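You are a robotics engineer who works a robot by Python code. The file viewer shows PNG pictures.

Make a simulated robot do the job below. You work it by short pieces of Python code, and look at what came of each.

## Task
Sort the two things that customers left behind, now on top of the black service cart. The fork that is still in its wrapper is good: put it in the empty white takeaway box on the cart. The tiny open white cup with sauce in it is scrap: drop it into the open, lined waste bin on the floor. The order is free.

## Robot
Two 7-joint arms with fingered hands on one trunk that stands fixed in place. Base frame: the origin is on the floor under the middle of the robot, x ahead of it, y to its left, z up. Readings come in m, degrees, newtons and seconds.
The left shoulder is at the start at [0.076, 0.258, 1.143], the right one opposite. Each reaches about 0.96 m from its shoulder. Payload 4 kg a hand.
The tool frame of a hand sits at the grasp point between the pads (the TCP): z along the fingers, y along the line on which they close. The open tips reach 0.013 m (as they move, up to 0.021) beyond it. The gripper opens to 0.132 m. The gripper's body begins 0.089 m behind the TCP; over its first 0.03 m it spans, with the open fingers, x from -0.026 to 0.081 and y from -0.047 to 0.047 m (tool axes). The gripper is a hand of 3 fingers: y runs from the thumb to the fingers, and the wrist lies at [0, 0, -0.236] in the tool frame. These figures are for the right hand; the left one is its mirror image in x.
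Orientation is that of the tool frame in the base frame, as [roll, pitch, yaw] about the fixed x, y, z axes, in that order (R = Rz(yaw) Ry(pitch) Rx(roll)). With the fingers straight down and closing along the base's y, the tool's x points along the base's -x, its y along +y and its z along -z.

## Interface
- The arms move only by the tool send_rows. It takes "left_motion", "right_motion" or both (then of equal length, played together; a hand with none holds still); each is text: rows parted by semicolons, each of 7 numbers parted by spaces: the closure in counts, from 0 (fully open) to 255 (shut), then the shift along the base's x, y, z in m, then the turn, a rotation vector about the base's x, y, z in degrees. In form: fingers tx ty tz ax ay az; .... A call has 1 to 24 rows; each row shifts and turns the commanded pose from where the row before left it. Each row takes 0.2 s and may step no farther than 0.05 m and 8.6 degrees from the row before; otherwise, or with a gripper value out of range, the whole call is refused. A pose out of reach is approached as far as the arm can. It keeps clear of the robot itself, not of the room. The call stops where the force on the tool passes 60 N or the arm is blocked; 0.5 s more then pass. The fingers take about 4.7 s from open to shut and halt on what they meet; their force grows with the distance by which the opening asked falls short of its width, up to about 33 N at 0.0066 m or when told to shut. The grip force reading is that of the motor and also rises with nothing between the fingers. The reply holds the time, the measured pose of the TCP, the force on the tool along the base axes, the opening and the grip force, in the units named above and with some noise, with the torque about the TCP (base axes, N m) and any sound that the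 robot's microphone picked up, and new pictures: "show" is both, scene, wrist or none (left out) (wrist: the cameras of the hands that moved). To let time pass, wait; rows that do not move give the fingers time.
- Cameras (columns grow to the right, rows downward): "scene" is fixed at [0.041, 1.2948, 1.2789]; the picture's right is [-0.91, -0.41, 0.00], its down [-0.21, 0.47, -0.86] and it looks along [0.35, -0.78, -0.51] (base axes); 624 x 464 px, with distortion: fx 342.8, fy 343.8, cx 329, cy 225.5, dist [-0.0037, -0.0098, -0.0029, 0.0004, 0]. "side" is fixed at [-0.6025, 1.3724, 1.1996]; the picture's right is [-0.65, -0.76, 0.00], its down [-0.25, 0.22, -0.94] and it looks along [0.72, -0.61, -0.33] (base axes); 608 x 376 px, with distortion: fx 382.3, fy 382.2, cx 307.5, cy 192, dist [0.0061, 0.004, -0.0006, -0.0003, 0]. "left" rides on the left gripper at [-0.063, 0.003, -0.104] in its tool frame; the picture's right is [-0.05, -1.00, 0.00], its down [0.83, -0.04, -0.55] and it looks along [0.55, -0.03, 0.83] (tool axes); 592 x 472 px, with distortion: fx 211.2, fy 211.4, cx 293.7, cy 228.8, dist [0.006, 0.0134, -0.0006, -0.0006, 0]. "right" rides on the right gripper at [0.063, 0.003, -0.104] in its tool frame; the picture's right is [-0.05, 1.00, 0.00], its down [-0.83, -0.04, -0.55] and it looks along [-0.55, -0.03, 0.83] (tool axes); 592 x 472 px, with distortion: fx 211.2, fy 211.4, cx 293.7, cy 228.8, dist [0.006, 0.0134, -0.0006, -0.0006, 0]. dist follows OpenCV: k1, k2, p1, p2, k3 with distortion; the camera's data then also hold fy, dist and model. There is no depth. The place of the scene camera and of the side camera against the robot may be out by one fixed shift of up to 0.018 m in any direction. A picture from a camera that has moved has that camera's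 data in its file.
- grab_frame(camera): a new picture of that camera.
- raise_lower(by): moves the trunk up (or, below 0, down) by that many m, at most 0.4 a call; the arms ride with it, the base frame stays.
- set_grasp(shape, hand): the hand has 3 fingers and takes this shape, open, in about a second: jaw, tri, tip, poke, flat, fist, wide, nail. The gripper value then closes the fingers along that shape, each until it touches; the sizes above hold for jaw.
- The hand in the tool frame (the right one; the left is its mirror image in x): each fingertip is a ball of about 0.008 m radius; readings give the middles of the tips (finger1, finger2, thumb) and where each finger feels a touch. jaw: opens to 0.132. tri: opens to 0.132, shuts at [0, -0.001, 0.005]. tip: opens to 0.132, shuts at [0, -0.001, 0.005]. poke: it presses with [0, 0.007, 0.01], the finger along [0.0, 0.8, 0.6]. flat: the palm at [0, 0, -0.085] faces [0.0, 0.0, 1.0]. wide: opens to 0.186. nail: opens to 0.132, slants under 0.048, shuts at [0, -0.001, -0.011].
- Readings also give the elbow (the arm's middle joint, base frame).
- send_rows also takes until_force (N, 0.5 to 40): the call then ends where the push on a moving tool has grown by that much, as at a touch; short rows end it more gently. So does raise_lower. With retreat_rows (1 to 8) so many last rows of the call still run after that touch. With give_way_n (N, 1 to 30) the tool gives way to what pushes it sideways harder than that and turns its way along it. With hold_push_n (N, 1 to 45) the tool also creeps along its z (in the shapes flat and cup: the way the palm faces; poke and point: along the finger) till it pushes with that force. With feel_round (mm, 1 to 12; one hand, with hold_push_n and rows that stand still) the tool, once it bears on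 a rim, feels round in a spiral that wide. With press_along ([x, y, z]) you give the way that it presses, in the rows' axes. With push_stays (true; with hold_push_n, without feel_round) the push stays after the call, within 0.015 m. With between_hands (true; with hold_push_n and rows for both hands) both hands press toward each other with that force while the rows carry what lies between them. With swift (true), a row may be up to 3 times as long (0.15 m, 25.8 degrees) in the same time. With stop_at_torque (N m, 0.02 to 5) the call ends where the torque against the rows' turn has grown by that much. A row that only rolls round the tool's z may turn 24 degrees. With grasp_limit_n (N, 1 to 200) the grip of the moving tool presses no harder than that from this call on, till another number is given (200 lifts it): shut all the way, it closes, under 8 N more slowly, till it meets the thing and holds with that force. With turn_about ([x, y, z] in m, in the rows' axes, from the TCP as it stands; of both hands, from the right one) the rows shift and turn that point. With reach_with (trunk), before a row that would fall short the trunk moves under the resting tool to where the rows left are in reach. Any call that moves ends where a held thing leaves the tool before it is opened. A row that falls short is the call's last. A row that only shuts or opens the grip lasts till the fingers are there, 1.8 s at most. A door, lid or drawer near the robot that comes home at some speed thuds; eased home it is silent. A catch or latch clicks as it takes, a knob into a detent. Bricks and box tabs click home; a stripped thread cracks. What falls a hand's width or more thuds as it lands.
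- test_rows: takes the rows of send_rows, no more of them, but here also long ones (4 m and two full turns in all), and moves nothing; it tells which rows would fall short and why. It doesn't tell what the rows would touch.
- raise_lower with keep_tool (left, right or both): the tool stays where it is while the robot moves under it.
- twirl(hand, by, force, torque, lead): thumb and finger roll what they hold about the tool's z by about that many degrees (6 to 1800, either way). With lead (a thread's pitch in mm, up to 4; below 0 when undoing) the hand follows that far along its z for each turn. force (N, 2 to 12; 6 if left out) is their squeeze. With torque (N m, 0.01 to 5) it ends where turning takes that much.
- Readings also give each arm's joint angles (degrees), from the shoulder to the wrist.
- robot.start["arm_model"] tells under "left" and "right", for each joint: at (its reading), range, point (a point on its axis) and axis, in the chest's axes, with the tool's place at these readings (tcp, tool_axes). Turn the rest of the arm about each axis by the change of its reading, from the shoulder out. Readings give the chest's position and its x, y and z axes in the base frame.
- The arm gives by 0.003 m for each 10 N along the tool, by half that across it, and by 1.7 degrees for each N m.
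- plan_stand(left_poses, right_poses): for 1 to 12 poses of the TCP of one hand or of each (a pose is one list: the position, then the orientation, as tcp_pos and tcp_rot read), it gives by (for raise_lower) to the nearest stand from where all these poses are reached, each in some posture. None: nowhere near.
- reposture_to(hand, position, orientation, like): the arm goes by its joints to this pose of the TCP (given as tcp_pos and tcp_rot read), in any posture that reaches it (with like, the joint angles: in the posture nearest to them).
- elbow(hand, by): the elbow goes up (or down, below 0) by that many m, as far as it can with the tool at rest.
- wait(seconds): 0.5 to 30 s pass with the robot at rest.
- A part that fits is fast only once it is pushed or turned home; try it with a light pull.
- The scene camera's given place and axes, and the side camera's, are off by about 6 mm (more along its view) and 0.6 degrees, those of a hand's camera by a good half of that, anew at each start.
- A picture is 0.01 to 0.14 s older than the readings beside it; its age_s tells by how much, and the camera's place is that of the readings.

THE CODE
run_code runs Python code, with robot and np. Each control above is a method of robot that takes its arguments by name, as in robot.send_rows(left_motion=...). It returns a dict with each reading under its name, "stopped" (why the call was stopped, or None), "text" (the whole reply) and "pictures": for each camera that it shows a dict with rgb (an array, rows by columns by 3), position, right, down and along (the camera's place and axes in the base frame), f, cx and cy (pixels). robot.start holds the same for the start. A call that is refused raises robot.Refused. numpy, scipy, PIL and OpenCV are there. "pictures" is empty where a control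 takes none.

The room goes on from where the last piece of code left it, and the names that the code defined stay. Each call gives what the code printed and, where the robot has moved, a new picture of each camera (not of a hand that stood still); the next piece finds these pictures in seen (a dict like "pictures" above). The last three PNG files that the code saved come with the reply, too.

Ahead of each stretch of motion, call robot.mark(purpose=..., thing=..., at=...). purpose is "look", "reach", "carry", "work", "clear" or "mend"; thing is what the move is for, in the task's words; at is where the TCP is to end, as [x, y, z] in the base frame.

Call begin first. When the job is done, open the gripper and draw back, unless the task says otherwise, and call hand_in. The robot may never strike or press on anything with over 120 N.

Request:
begin()

```text
The code runs in /workdir/runs/start0.
clock: 0.0
left_tcp_pos: [0.3948, 0.5795, 1.2243]
left_tcp_rot: [-179.8, -0.1, -179.9]
left_wrist_force: [-0.5, 0.4, -0.3]
left_torque: [0.01, 0.04, -0.01]
left_width: 0.1319
left_grip_force: 0.0
left_shape: jaw
left_fingertips: [[-0.0118, 0.0743, 0.0048], [0.0121, 0.0742, 0.0054], [0.0, -0.0752, 0.0041]]
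left_joint angles: [31.4, 122.3, -5.0, 80.8, -61.2, 110.1, -101.1]
left_elbow: [0.0448, 0.5458, 1.3208]
right_tcp_pos: [0.5241, 0.1055, 1.1623]
right_tcp_rot: [-179.9, 0.0, -179.9]
right_wrist_force: [0.2, -0.4, -0.1]
right_torque: [0.0, 0.01, -0.02]
right_width: 0.1316
right_grip_force: 0.0
right_shape: jaw
right_fingertips: [[0.0114, 0.0744, 0.0043], [-0.0116, 0.0737, 0.0051], [0.0009, -0.0744, 0.0039]]
right_joint angles: [115.2, -0.5, -65.9, 80.7, 100.6, -115.2, -3.6]
right_elbow: [0.404, -0.2268, 1.2328]
trunk travel left (down, up): [-0.181, 0.28]
chest position: [0.0426, 0.0027, 1.15]
chest axes: [[0.979, -0.0003, -0.2038], [-0.0002, 1.0, -0.0026], [0.2038, 0.0026, 0.979]]
at 0 s; pictures: scene, right, left, side
```

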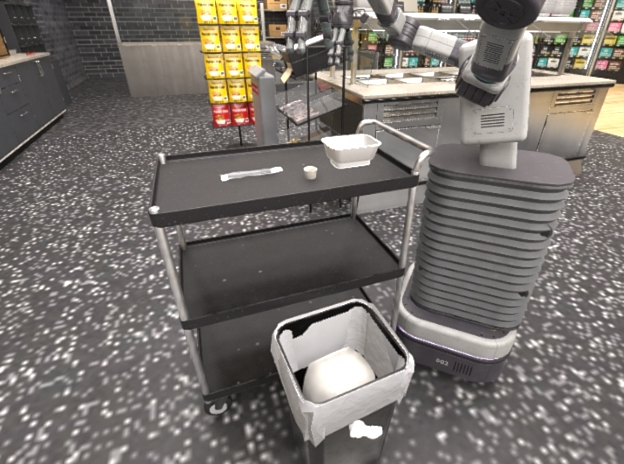

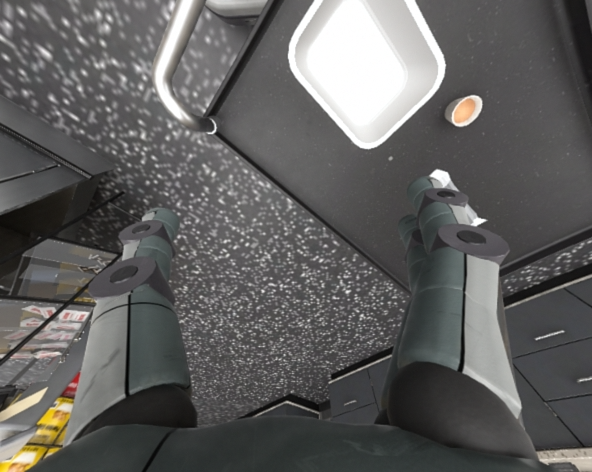

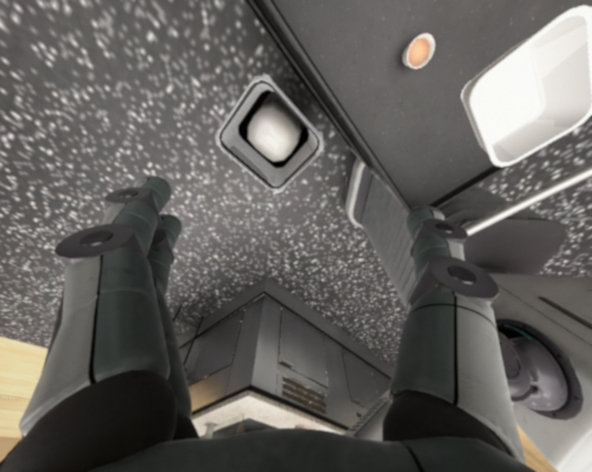

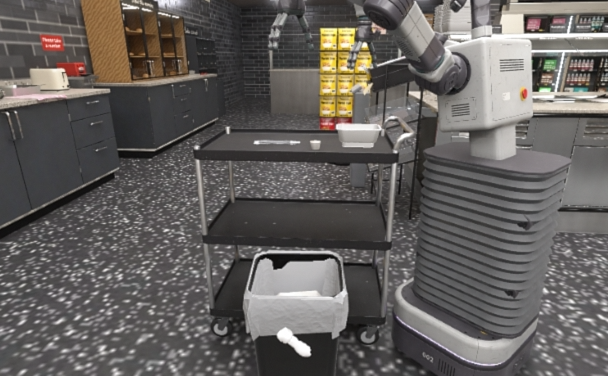

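```python
import numpy as np, cv2
from PIL import Image
print(robot.start.keys())
P=robot.start['pictures']
for k,v in P.items():
    print(k,{a:b for a,b in v.items() if a!='rgb'})
    Image.fromarray(v['rgb']).save(f'{k}0.png')
print(robot.start['arm_model'])
def crop(p,x0,y0,x1,y1,s,name):
    im=Image.fromarray(p['rgb']).crop((x0,y0,x1,y1)).resize(((x1-x0)*s,(y1-y0)*s),Image.BICUBIC); im.save(name)
crop(P['scene'],200,110,440,230,5,'a.png')
crop(P['side'],230,100,420,180,6,'b.png')
crop(P['right'],280,0,530,240,4,'c.png')
```

```text
dict_keys(['stopped', 'text', 'clock', 'left_tcp_pos', 'left_tcp_rot', 'left_wrist_force', 'left_torque', 'left_width', 'left_grip_force', 'left_shape', 'left_fingertips', 'left_joint angles', 'left_elbow', 'right_tcp_pos', 'right_tcp_rot', 'right_wrist_force', 'right_torque', 'right_width', 'right_grip_force', 'right_shape', 'right_fingertips', 'right_joint angles', 'right_elbow', 'trunk travel left (down, up)', 'chest position', 'chest axes', 'pictures', 'arm_model'])
scene {'position': array([0.041 , 1.2948, 1.2789]), 'right': array([-0.9133, -0.4072,  0.    ]), 'down': array([-0.2086,  0.4679, -0.8588]), 'along': array([ 0.3497, -0.7844, -0.5123]), 'f': 342.8, 'cx': 329.0, 'cy': 225.5, 'fy': 343.8, 'dist': array([-0.0037, -0.0098, -0.0029,  0.0004,  0.    ]), 'model': 'radial', 'age_s': 0.04}
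right {'position': array([0.4602, 0.1085, 1.2634]), 'right': array([ 0.0506,  0.9988, -0.0019]), 'down': array([ 0.8308, -0.0411,  0.555 ]), 'along': array([ 0.5543, -0.0297, -0.8319]), 'f': 211.2, 'cx': 293.7, 'cy': 228.8, 'fy': 211.4, 'dist': array([ 0.006 ,  0.0134, -0.0006, -0.0006,  0.    ]), 'model': 'radial', 'age_s': 0.033}
left {'position': array([0.4585, 0.5835, 1.3291]), 'right': array([ 0.0527, -0.9986,  0.0019]), 'down': array([-0.8295, -0.0427,  0.5568]), 'along': array([-0.5559, -0.031 , -0.8307]), 'f': 211.2, 'cx': 293.7, 'cy': 228.8, 'fy': 211.4, 'dist': array([ 0.006 ,  0.0134, -0.0006, -0.0006,  0.    ]), 'model': 'radial', 'age_s': 0.044}
side {'position': array([-0.6025,  1.3724,  1.1996]), 'right': array([-0.651 , -0.7591,  0.    ]), 'down': array([-0.2523,  0.2164, -0.9431]), 'along': array([ 0.7159, -0.614 , -0.3324]), 'f': 382.3, 'cx': 307.5, 'cy': 192.0, 'fy': 382.2, 'dist': array([ 0.0061,  0.004 , -0.0006, -0.0003,  0.    ]), 'model': 'radial', 'age_s': 0.029}
{'left': {'at': [31.41, 122.29, -4.96, 80.83, -61.19, 110.1, -101.07], 'range': [[-66.0, 170.0], [-23.0, 147.0], [-147.0, 147.0], [2.0, 144.0], [-164.0, 164.0], [-115.0, 115.0], [-172.0, 172.0]], 'point': [[0.0354, 0.1817, 0.0007], [0.0354, 0.2552, 0.0009], [0.0068, 0.3412, 0.0475], [-0.032, 0.5434, 0.1706], [0.0538, 0.5908, 0.2453], [0.2765, 0.5723, 0.3812], [0.2878, 0.5725, 0.3274]], 'axis': [[0.0005, -1.0, -0.0025], [0.8514, -0.0009, 0.5244], [0.2806, -0.8441, -0.457], [0.3678, 0.5343, -0.7611], [-0.8306, -0.1794, -0.5273], [-0.1892, 0.9813, -0.0358], [-0.2065, -0.0041, 0.9784]], 'slides': [False, False, False, False, False, False, False], 'tcp': [0.3253, 0.5732, 0.1499], 'tool_axes': [[-0.9784, -0.0005, -0.2065], [-0.0014, 1.0, 0.0039], [0.2065, 0.0041, -0.9784]]}, 'right': {'at': [115.18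, -0.48, -65.91, 80.67, 100.57, -115.24, -3.59], 'range': [[-66.0, 170.0], [-23.0, 147.0], [-147.0, 147.0], [2.0, 144.0], [-164.0, 164.0], [-115.0, 115.0], [-172.0, 172.0]], 'point': [[0.0356, -0.1876, -0.0002], [0.0357, -0.2611, -0.0004], [0.1277, -0.2603, 0.0433], [0.3367, -0.2297, 0.1569], [0.3617, -0.1268, 0.2199], [0.4168, 0.0973, 0.3428], [0.4282, 0.0976, 0.2889]], 'axis': [[0.0005, -1.0, -0.0025], [0.4289, 0.0025, -0.9033], [0.9033, 0.0078, 0.4289], [-0.3883, -0.4104, 0.8251], [-0.0336, 0.9011, 0.4323], [0.9765, -0.0625, 0.206], [0.2067, 0.0039, -0.9784]], 'slides': [False, False, False, False, False, False, False], 'tcp': [0.4657, 0.0983, 0.1115], 'tool_axes': [[-0.9784, -0.0001, -0.2067], [-0.0009, 1.0, 0.0038], [0.2067, 0.0039, -0.9784]]}}
at 0 s; pictures: a.png, b.png, c.png
```

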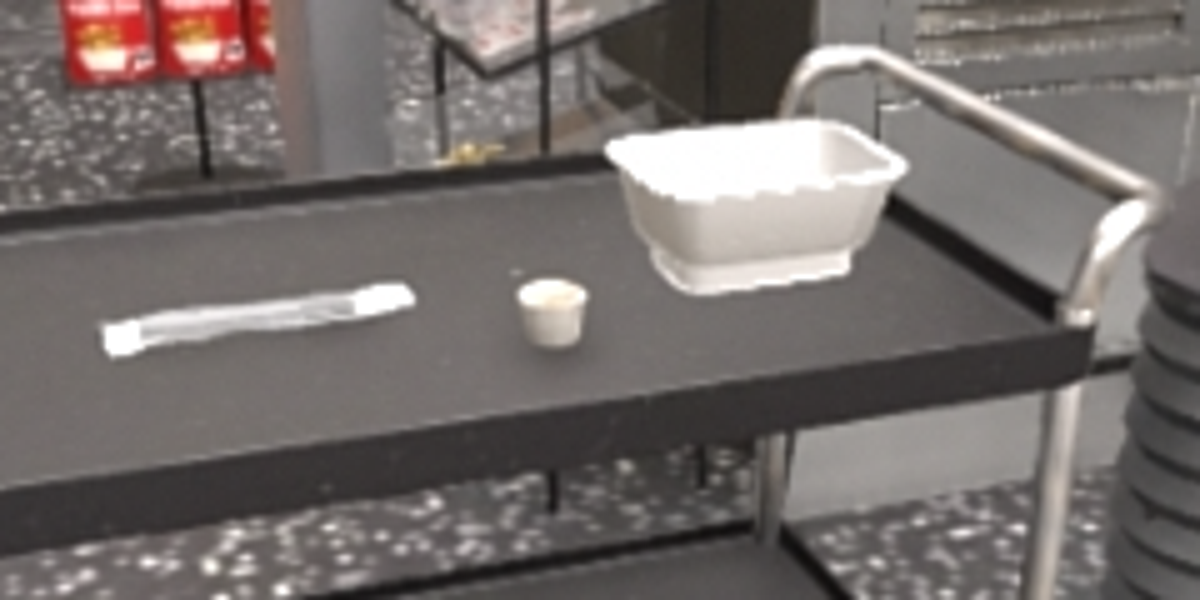

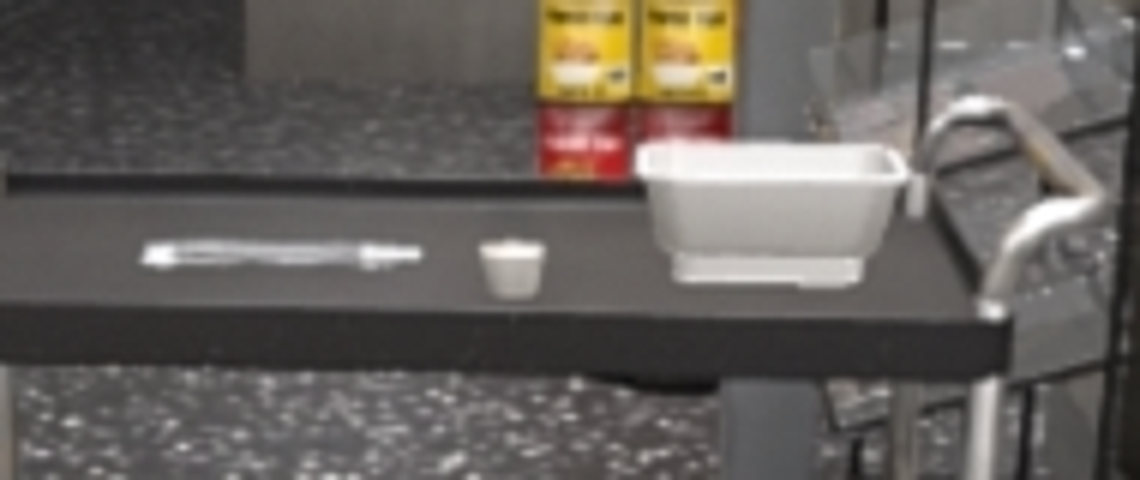

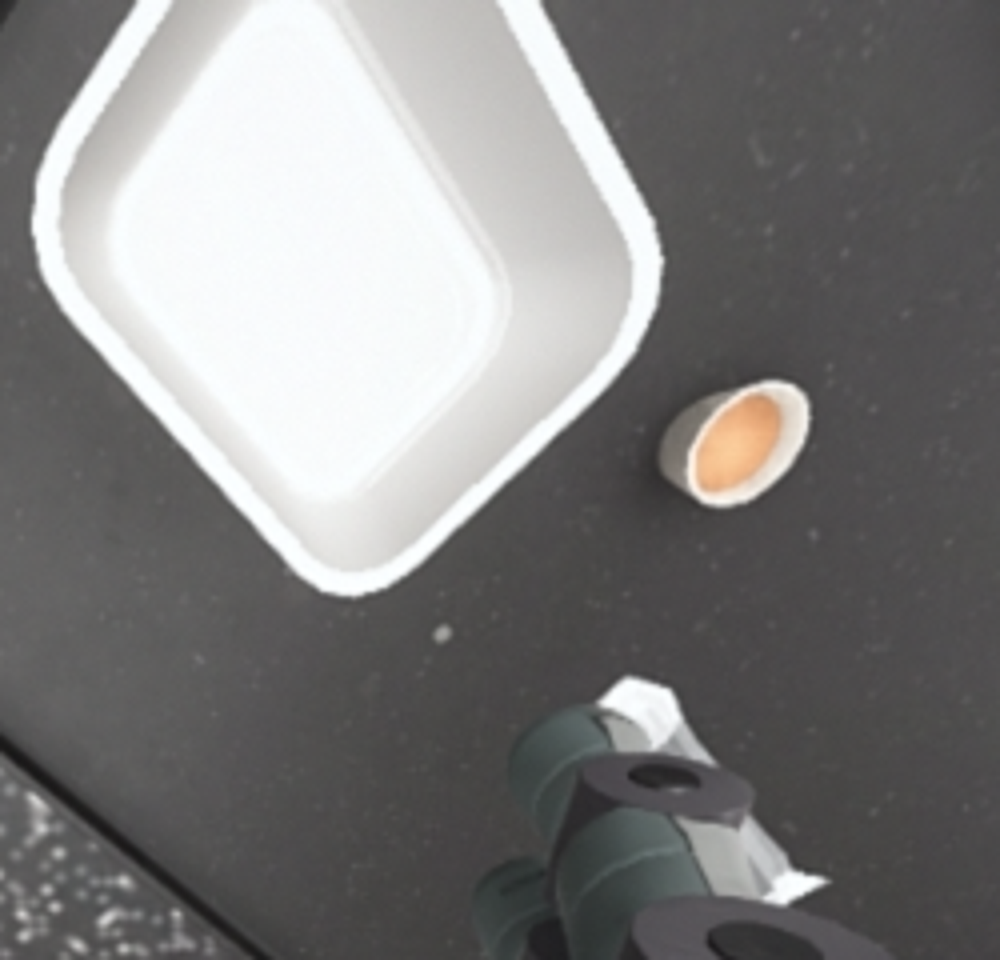

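```python
def KD(p):
    return np.array([[p['f'],0,p['cx']],[0,p['fy'],p['cy']],[0,0,1.]]), np.array(p['dist'],float)
def Rc(p):
    return np.stack([p['right'],p['down'],p['along']],1)
def ray(p,u,v):
    K,D=KD(p)
    n=cv2.undistortPoints(np.array([[[u,v]]],float),K,D)[0,0]
    d=Rc(p)@np.array([n[0],n[1],1]); return np.array(p['position'],float),d/np.linalg.norm(d)
def proj(p,X):
    K,D=KD(p); X=np.atleast_2d(np.array(X,float))
    c=(X-p['position'])@Rc(p)
    return cv2.projectPoints(c,np.zeros(3),np.zeros(3),K,D)[0][:,0]
def tri(obs):
    A=np.zeros((3,3));b=np.zeros(3);rs=[]
    for p,u,v in obs:
        o,d=ray(p,u,v);M=np.eye(3)-np.outer(d,d);A+=M;b+=M@o;rs.append((o,M))
    X=np.linalg.solve(A,b)
    return X.round(4),[round(float(np.linalg.norm(M@(X-o))),4) for o,M in rs]
def onz(p,u,v,z):
    o,d=ray(p,u,v);return (o+d*(z-o[2])/d[2]).round(4)
sc,sd,R0,L0=P['scene'],P['side'],P['right'],P['left']
def cs(x,y): return (sc,200+x/5-.5,110+y/5-.5)
def cd(x,y): return (sd,230+x/6-.5,100+y/6-.5)
def cr(x,y): return (R0,280+x/4-.5,y/4-.5)
print('cup rim',tri([cs(553,293),cd(513,247),cr(749,443),(L0,420,50)]))
print('cup rim hands',tri([cr(749,443),(L0,420,50)]))
print('cup rim fixed',tri([cs(553,293),cd(513,247)]))
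print('fork near end',tri([cs(410,295),cd(420,254),cr(630,682)]))
print('fork far end',tri([cs(103,341),cd(142,255)]))
print('spot',tri([cs(517,272),cr(442,633)]))
crop(L0,380,0,592,190,5,'a.png')
crop(L0,200,55,340,205,6,'b.png')
crop(sc,250,280,440,464,5,'c.png')
```

```text
cup rim (array([0.5115, 0.3799, 0.8819]), [0.005, 0.007, 0.006, 0.0037])
cup rim hands (array([0.5111, 0.3799, 0.8765]), [0.0041, 0.0041])
cup rim fixed (array([0.511, 0.382, 0.884]), [0.0058, 0.0058])
fork near end (array([0.6124, 0.3787, 0.8624]), [0.0084, 0.0062, 0.0062])
fork far end (array([0.7709, 0.5043, 0.8538]), [0.006, 0.006])
spot (array([0.5858, 0.2892, 0.8472]), [0.0034, 0.0034])
at 0 s; pictures: a.png, b.png, c.png
```

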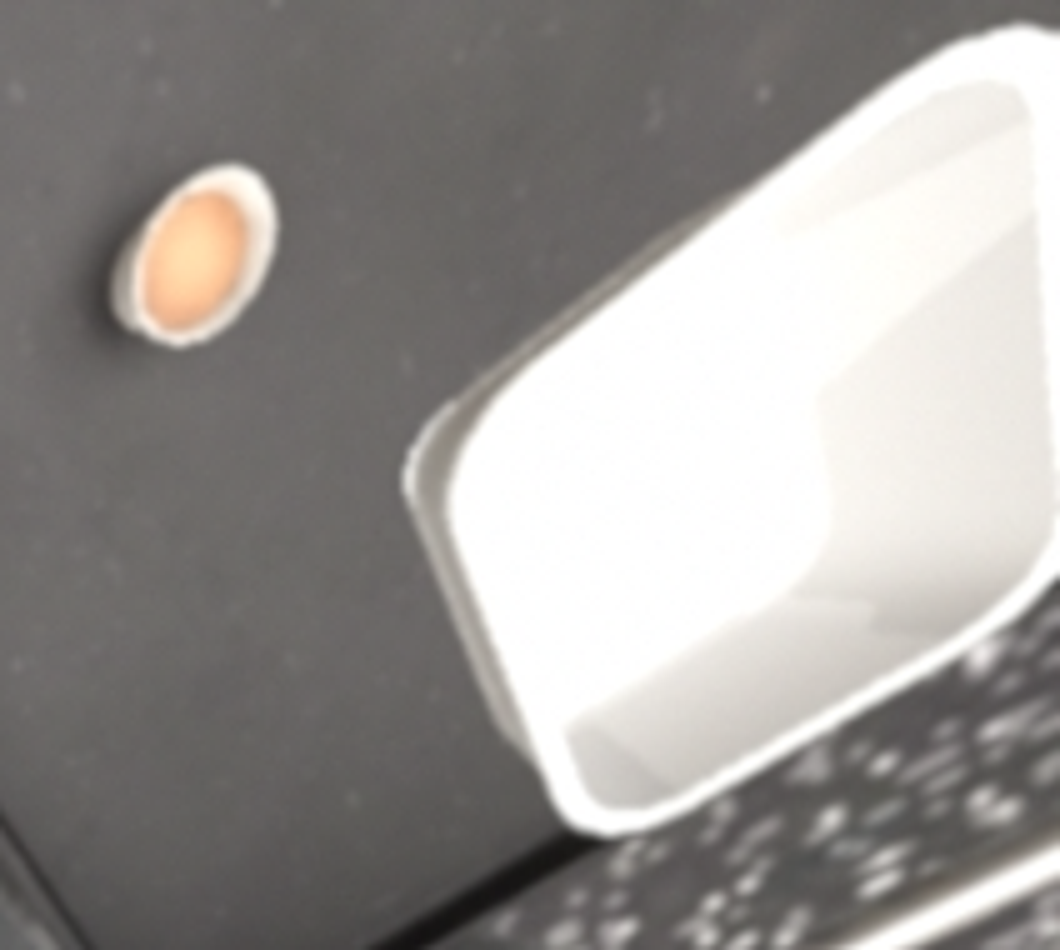

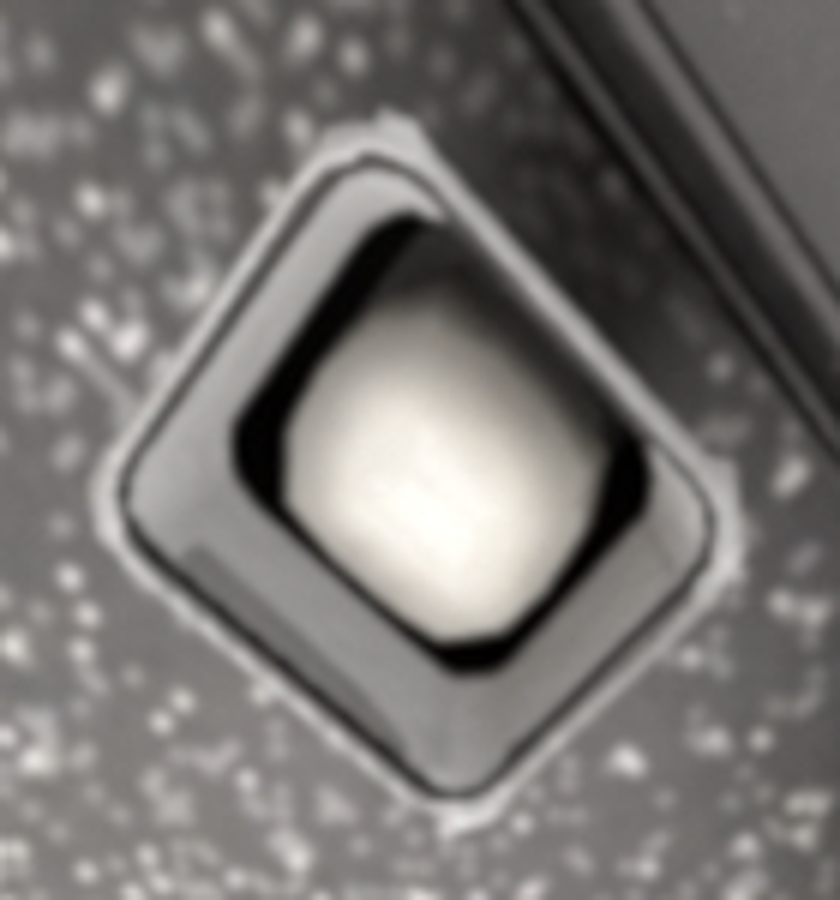

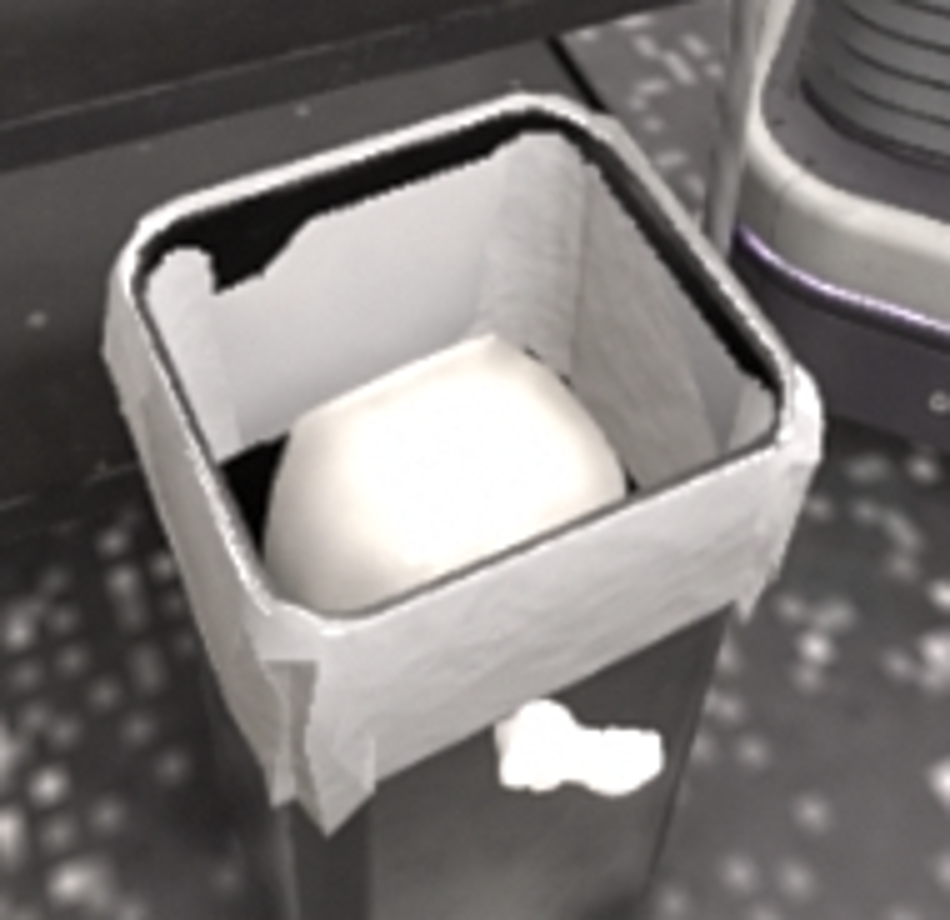

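```python
def lb(x,y): return (L0,200+x/6-.5,55+y/6-.5)
def sb(x,y): return (sc,250+x/5-.5,280+y/5-.5)
for a,b in [((370,160),(143,240)),((715,530),(540,102)),((455,797),(785,420)),((122,495),(305,615))]:
    print(tri([lb(*a),sb(*b)]))
print('inner',tri([lb(440,470),sb(440,480)]))
def ortho(p,z,x0,x1,y0,y1,res=0.0005,grid=0.05):
    # picture: up=+x, left=+y
    xs=np.arange(x1,x0,-res);ys=np.arange(y1,y0,-res)
    Y,X=np.meshgrid(ys,xs)
    pts=np.stack([X.ravel(),Y.ravel(),np.full(X.size,z)],1)
    c=(pts-p['position'])@Rc(p)
    x=c[:,0]/c[:,2];y=c[:,1]/c[:,2];k1,k2,p1,p2,k3=p['dist'];r2=x*x+y*y
    s=1+k1*r2+k2*r2*r2
    u=(x*s+2*p1*x*y+p2*(r2+2*x*x))*p['f']+p['cx'];v=(y*s+p1*(r2+2*y*y)+2*p2*x*y)*p['fy']+p['cy']
    u[c[:,2]<=0]=-10
    im=cv2.remap(p['rgb'],u.reshape(X.shape).astype('f4'),v.reshape(X.shape).astype('f4'),cv2.INTER_CUBIC)
    im=np.ascontiguousarray(im)
    if grid:
        for gx in np.arange(np.ceil(x0/grid)*grid,x1,grid):
            r=int(round((x1-gx)/res));cv2.line(im,(0,r),(im.shape[1],r),(0,160,255),1);cv2.putText(im,f'{gx:.2f}',(2,r-2),0,0.4,(255,255,0),1)
        for gy in np.arange(np.ceil(y0/grid)*grid,y1,grid):
            c_=int(round((y1-gy)/res));cv2.line(im,(c_,0),(c_,im.shape[0]),(0,160,255),1);cv2.putText(im,f'{gy:.2f}',(c_+2,12),0,0.4,(255,255,0),1)
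    return im
Image.fromarray(ortho(R0,0.93,0.2,0.65,0.0,0.45)).save('a.png')
Image.fromarray(ortho(L0,0.93,0.2,0.65,0.0,0.45)).save('b.png')
Image.fromarray(ortho(sc,0.853,0.15,1.1,-0.1,0.85,0.001)).save('c.png')
```

```text
(array([0.4711, 0.6909, 0.4892]), [0.0061, 0.0061])
(array([0.2944, 0.482 , 0.4908]), [0.0056, 0.0056])
(array([0.095 , 0.643 , 0.4668]), [0.0016, 0.0016])
(array([0.2865, 0.8535, 0.4677]), [0.0015, 0.0015])
inner (array([0.2899, 0.6647, 0.3311]), [0.0028, 0.0028])
at 0 s; pictures: a.png, b.png, c.png
```

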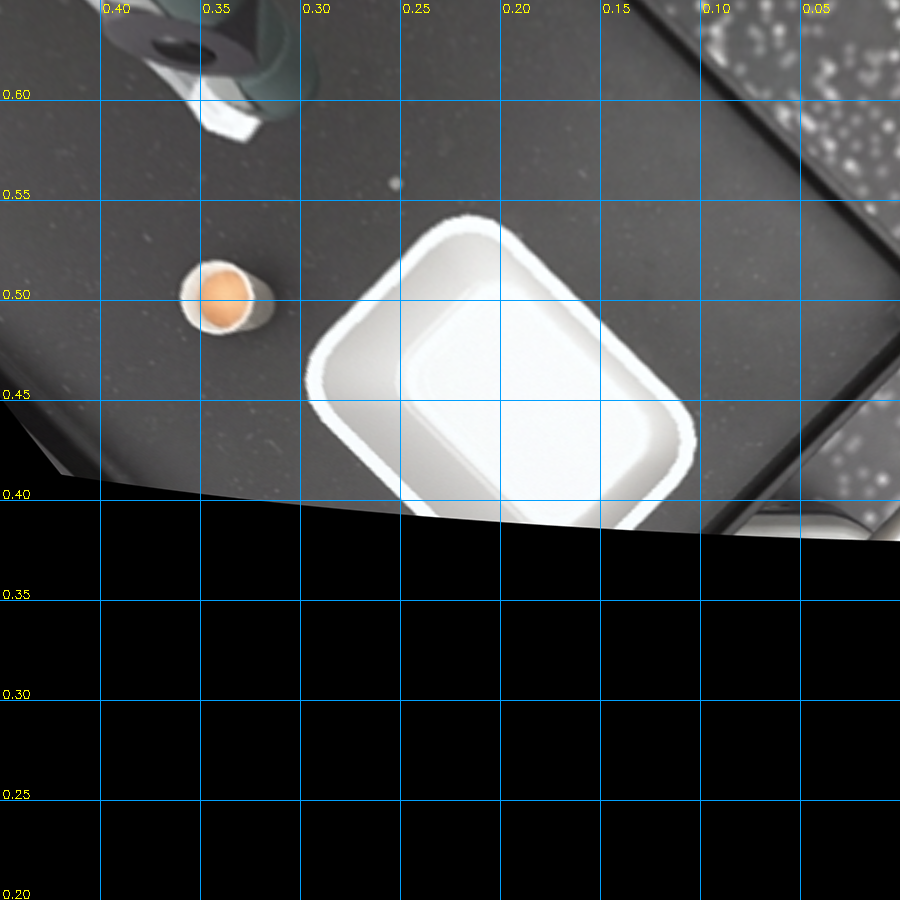

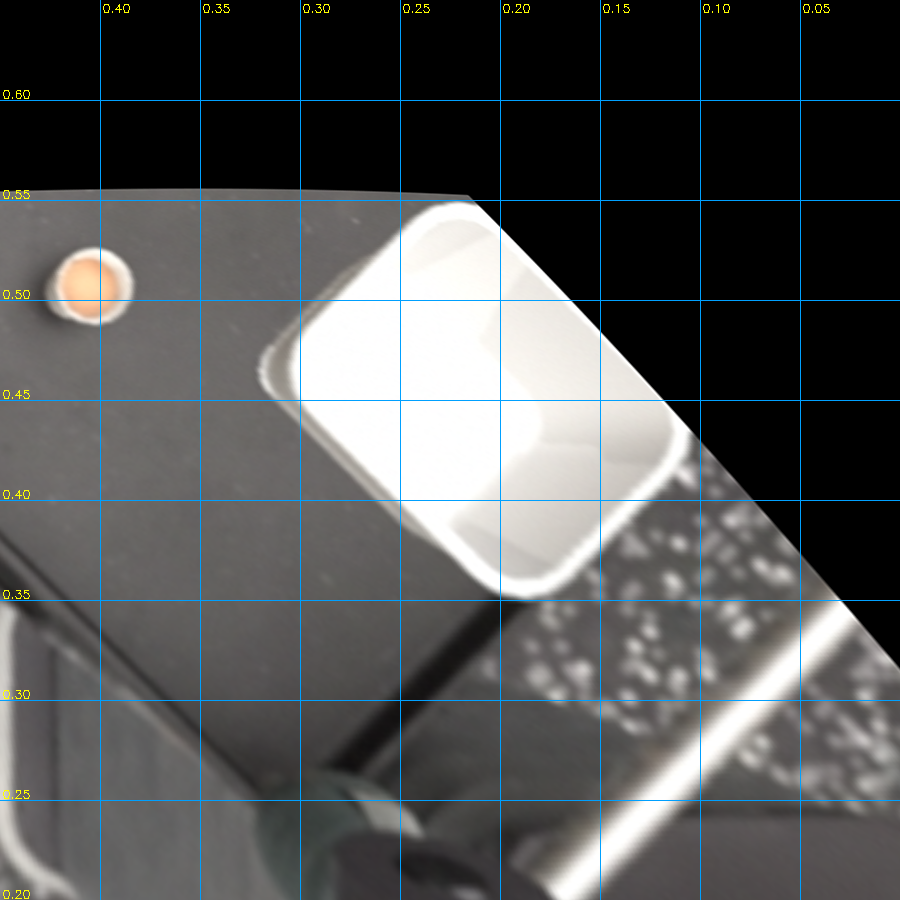

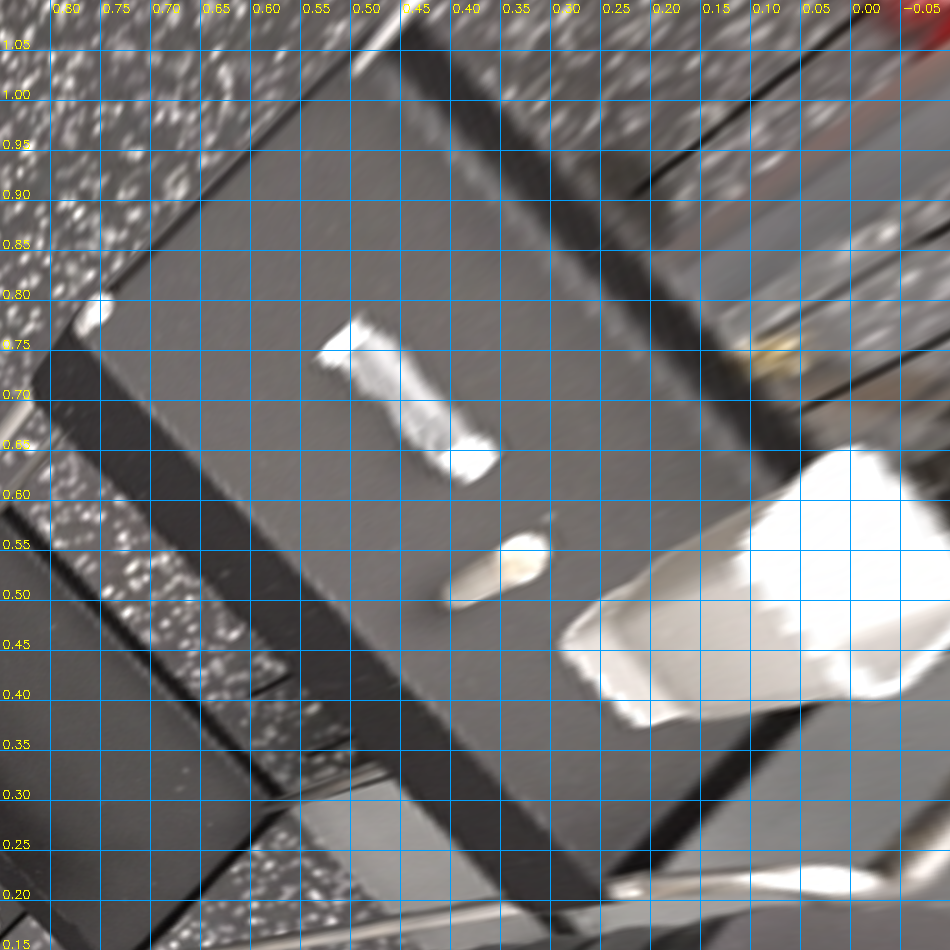

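```python
from scipy.spatial.transform import Rotation as Ro, Slerp
from scipy.interpolate import CubicSpline
def Rof(rpy): return Ro.from_euler('xyz',rpy,degrees=True)
Rdown=Ro.from_matrix(np.diag([-1.,1,-1]))
def Rt(yaw,tilt=0):
    # yaw about z from the plain down pose; tilt>0 lowers the end of the tool's +x
    return Ro.from_euler('z',yaw,degrees=True)*Ro.from_euler('y',-tilt,degrees=True)*Rdown
def pose(r,h='left'): return np.array(r[h+'_tcp_pos'],float),Rof(r[h+'_tcp_rot'])
def ease(n,a=0.3):
    t=(np.arange(n)+.5)/n; v=np.minimum(1,np.minimum(t,1-t)/a+0.15); s=np.r_[0,np.cumsum(v)]; return s/s[-1]
def bez(pts,s):
    pts=[np.array(p,float) for p in pts]
    u=np.linspace(0,1,400)[:,None]; q=[p[None]+0*u for p in pts]
    while len(q)>1: q=[(1-u)*a+u*b for a,b in zip(q[:-1],q[1:])]
    q=q[0]; L=np.r_[0,np.cumsum(np.linalg.norm(np.diff(q,axis=0),axis=1))]
    if L[-1]<1e-9: return np.repeat(q[:1],len(s),0)
    return np.stack([np.interp(s*L[-1],L,q[:,i]) for i in range(3)],1)
def torows(ps,Rs,g):
    n=len(ps)-1; g=np.broadcast_to(g,(n,)); out=[]
    for i in range(n):
        d=ps[i+1]-ps[i]; w=(Rs[i+1]*Rs[i].inv()).as_rotvec(degrees=True)
        assert np.linalg.norm(d)<=0.05 and np.linalg.norm(w)<=8.6,(i,d,w)
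        out.append(f"{int(round(g[i]))} {d[0]:.5f} {d[1]:.5f} {d[2]:.5f} {w[0]:.3f} {w[1]:.3f} {w[2]:.3f}")
    return '; '.join(out)
def path(pts,Ra,Rb,n,g,r0=0,r1=1):
    s=ease(n); ps=bez(pts,s); Rs=Slerp([0,1],Ro.concatenate([Ra,Rb]))(np.clip((s-r0)/(r1-r0),0,1))
    return torows(ps,Rs,g)
def longrows(seq):
    out=[]
    for (p,R),(q,S) in zip(seq[:-1],seq[1:]):
        d=np.array(q)-np.array(p); w=(S*R.inv()).as_rotvec(degrees=True)
        out.append(f"0 {d[0]:.4f} {d[1]:.4f} {d[2]:.4f} {w[0]:.2f} {w[1]:.2f} {w[2]:.2f}")
    return '; '.join(out)
last=robot.start
print(Rt(45,30).as_matrix().round(2))
seq=[pose(last),([.69,.44,1.0],Rt(45)),([.69,.44,.86],Rt(45)),([.69,.44,.95],Rt(45)),([.47,.22,1.0],Rt(45,30)),([.46,.21,.905],Rt(45,30)),([.46,.21,1.0],Rt(45,20)),([.511,.38,.98],Rt(45)),([.511,.38,.87],Rt(45)),([.511,.38,.96],Rt(45)),([.287,.667,.95],Rt(45)),([.287,.667,.45],Rt(45))]
print(robot.test_rows(left_motion=longrows(seq))['text'])
print(robot.test_rows(right_motion="0 0 -0.22 0 0 0 0")['text'])
```

```text
[[-0.61 -0.71  0.35]
 [-0.61  0.71  0.35]
 [-0.5   0.   -0.87]]
every row is in reach
left fingertips at the last pose, as now bent (base frame): [[0.242, 0.727, 0.448], [0.225, 0.71, 0.447], [0.339, 0.613, 0.448]]
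every row is in reach
right fingertips at the last pose, as now bent (base frame): [[0.511, -0.043, 1.157], [0.535, -0.043, 1.157], [0.523, -0.192, 1.158]]
at 0 s; pictures: scene, side
```

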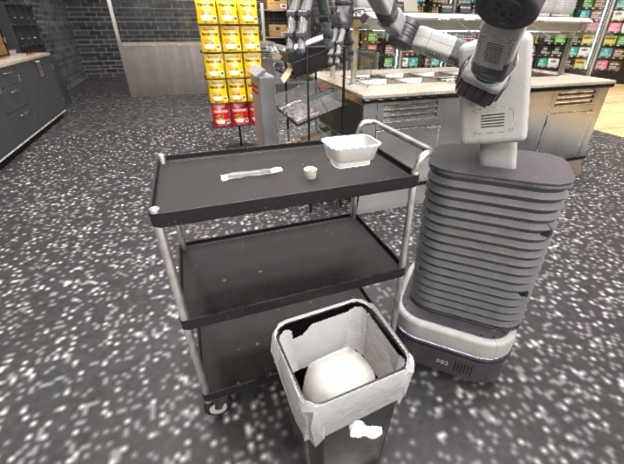

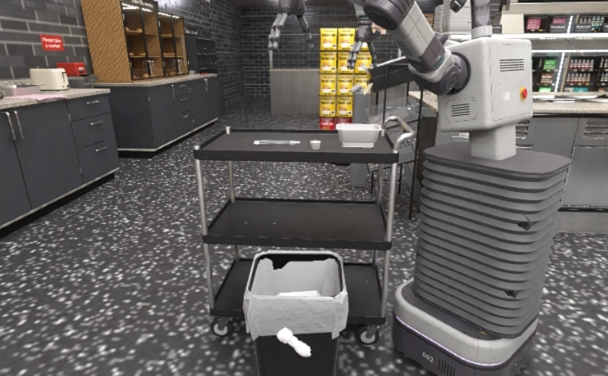

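```python
pl,Rl=pose(last);pr,Rr=pose(last,'right')
tgt=np.array([.692,.442,0.98])
robot.mark(purpose='reach',thing='fork in its wrapper',at=[.692,.442,.86])
n=13
last=robot.send_rows(left_motion=path([pl,[.66,.457,1.12],tgt],Rl,Rt(45),n,0),right_motion=path([pr,pr+[0,-.22,0]],Rr,Rr,n,0),show='both')
print(last['text'])
L1=robot.grab_frame(camera='left')['pictures']['left']
Image.fromarray(ortho(L1,0.853,0.55,0.85,0.3,0.6,0.0003)).save('a.png')
```

```text
clock: 3.9
left_tcp_pos: [0.6899, 0.4402, 0.9829]
left_tcp_rot: [179.8, 0.3, -135.1]
left_wrist_force: [0.5, -0.5, 0.3]
left_torque: [-0.02, 0.02, -0.02]
left_width: 0.1319
left_grip_force: 0.1
left_shape: jaw
left_fingertips: [[-0.0118, 0.0743, 0.0048], [0.0121, 0.0742, 0.0054], [0.0, -0.0752, 0.0041]]
left_joint angles: [-43.0, 140.0, 29.4, 56.5, -48.0, 78.4, -47.3]
left_elbow: [0.313, 0.464, 1.2772]
right_tcp_pos: [0.523, -0.1182, 1.1635]
right_tcp_rot: [-179.9, -0.1, -179.9]
right_wrist_force: [0.0, 0.0, 0.7]
right_torque: [-0.01, -0.02, -0.03]
right_width: 0.1316
right_grip_force: 0.1
right_shape: jaw
right_fingertips: [[0.0114, 0.0744, 0.0043], [-0.0116, 0.0737, 0.0051], [0.0009, -0.0744, 0.0039]]
right_joint angles: [130.5, 36.4, -83.4, 104.9, 119.3, -105.8, -16.0]
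right_elbow: [0.3305, -0.4354, 1.2853]
left joints allow a turn about the tool's z of: [120.0, -220.0]
right joints allow a turn about the tool's z of: [210.0, -160.0]
trunk travel left (down, up): [-0.181, 0.28]
chest position: [0.0426, 0.0014, 1.1488]
chest axes: [[0.9786, -0.0002, -0.2057], [0.0, 1.0, -0.0009], [0.2057, 0.0009, 0.9786]]
at 4 s; pictures: scene, right, left, side, a.png
```

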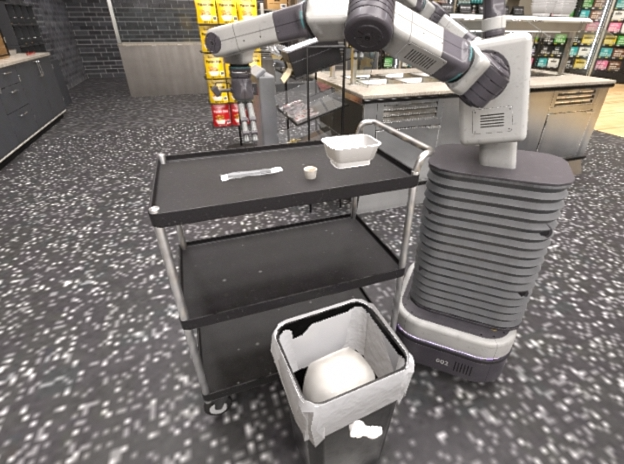

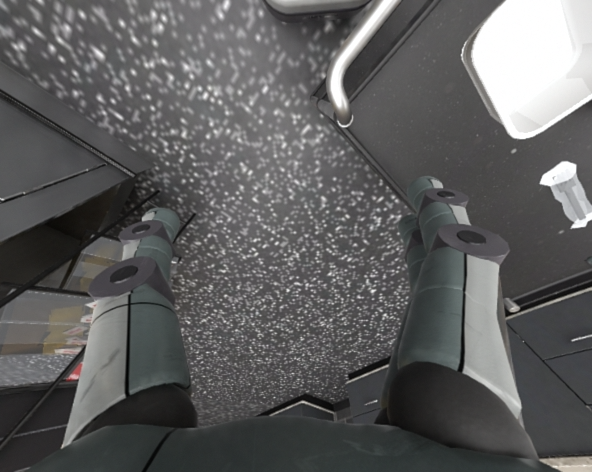

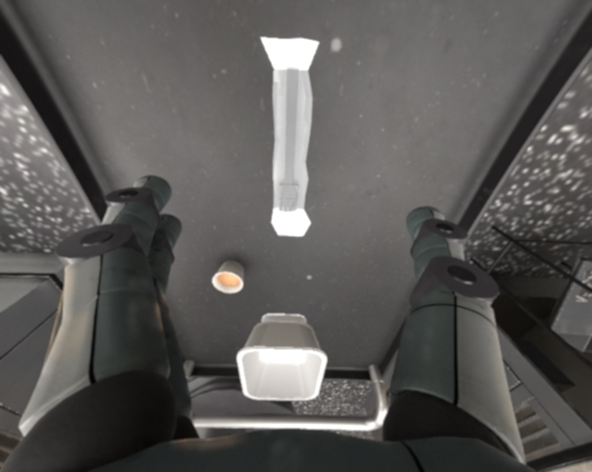

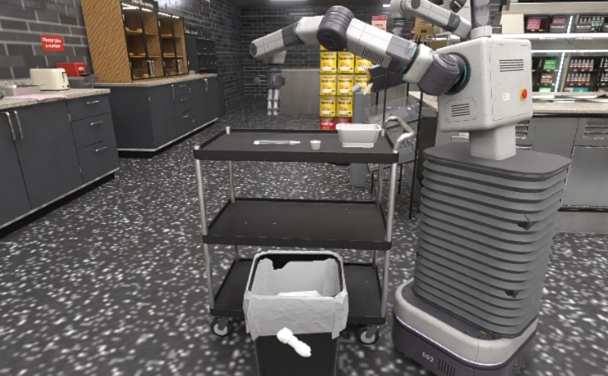

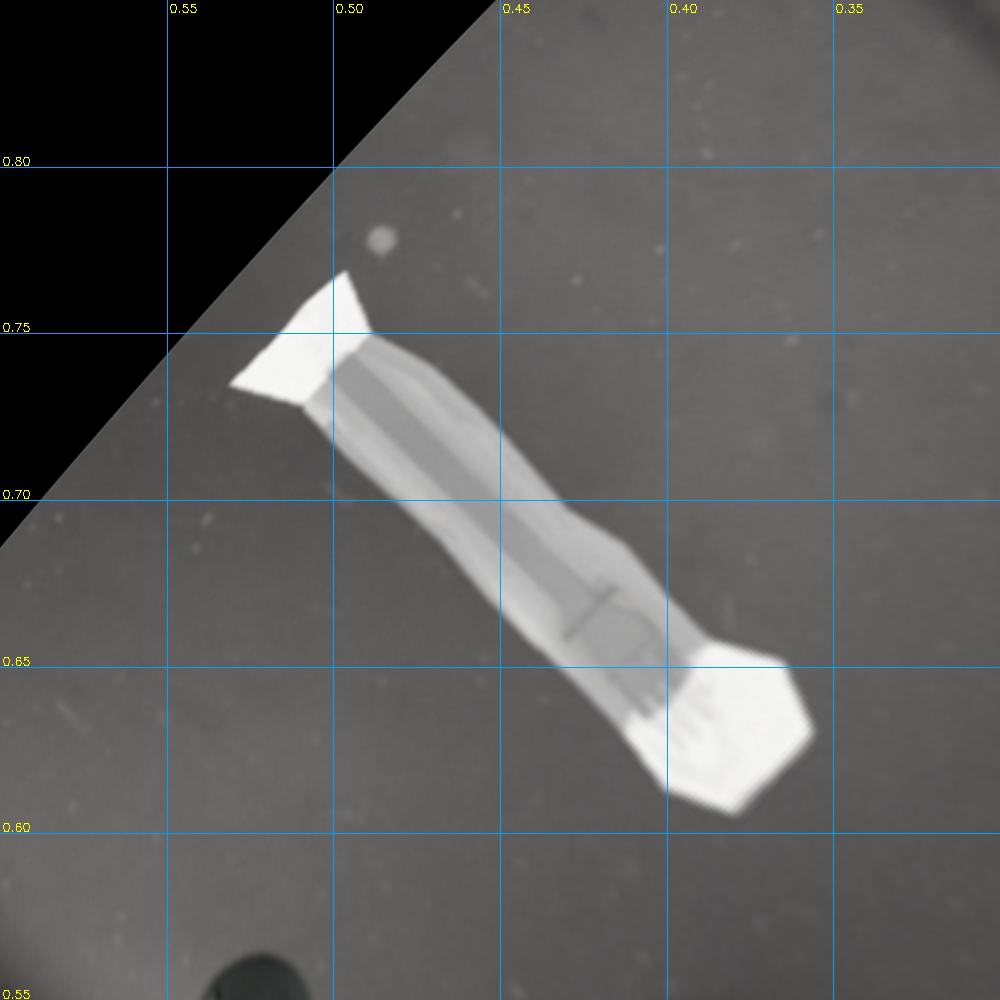

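```python
def avg(cam,n=6):
    fs=[robot.grab_frame(camera=cam)['pictures'][cam] for _ in range(n)]
    p=dict(fs[0]); p['rgb']=np.mean([f['rgb'] for f in fs],0).round().astype('u1')
    for k in ['position','right','down','along']: p[k]=np.mean([f[k] for f in fs],0)
    return p
L1=avg('left',3);R1=avg('right',3);sc1=avg('scene',3);sd1=avg('side',3)
def cropim(p,x0,y0,x1,y1,s):
    return Image.fromarray(p['rgb']).crop((x0,y0,x1,y1)).resize(((x1-x0)*s,(y1-y0)*s),Image.BICUBIC)
crop(R1,490,120,592,240,9,'a.png')
im=Image.new('RGB',(1200,700)); im.paste(cropim(sc1,210,155,330,190,10),(0,0)); im.paste(cropim(sd1,245,130,325,153,15),(0,350)); im.save('b.png')
crop(L1,195,190,345,410,5,'c.png')
```

```text
at 4 s; pictures: a.png, b.png, c.png
```

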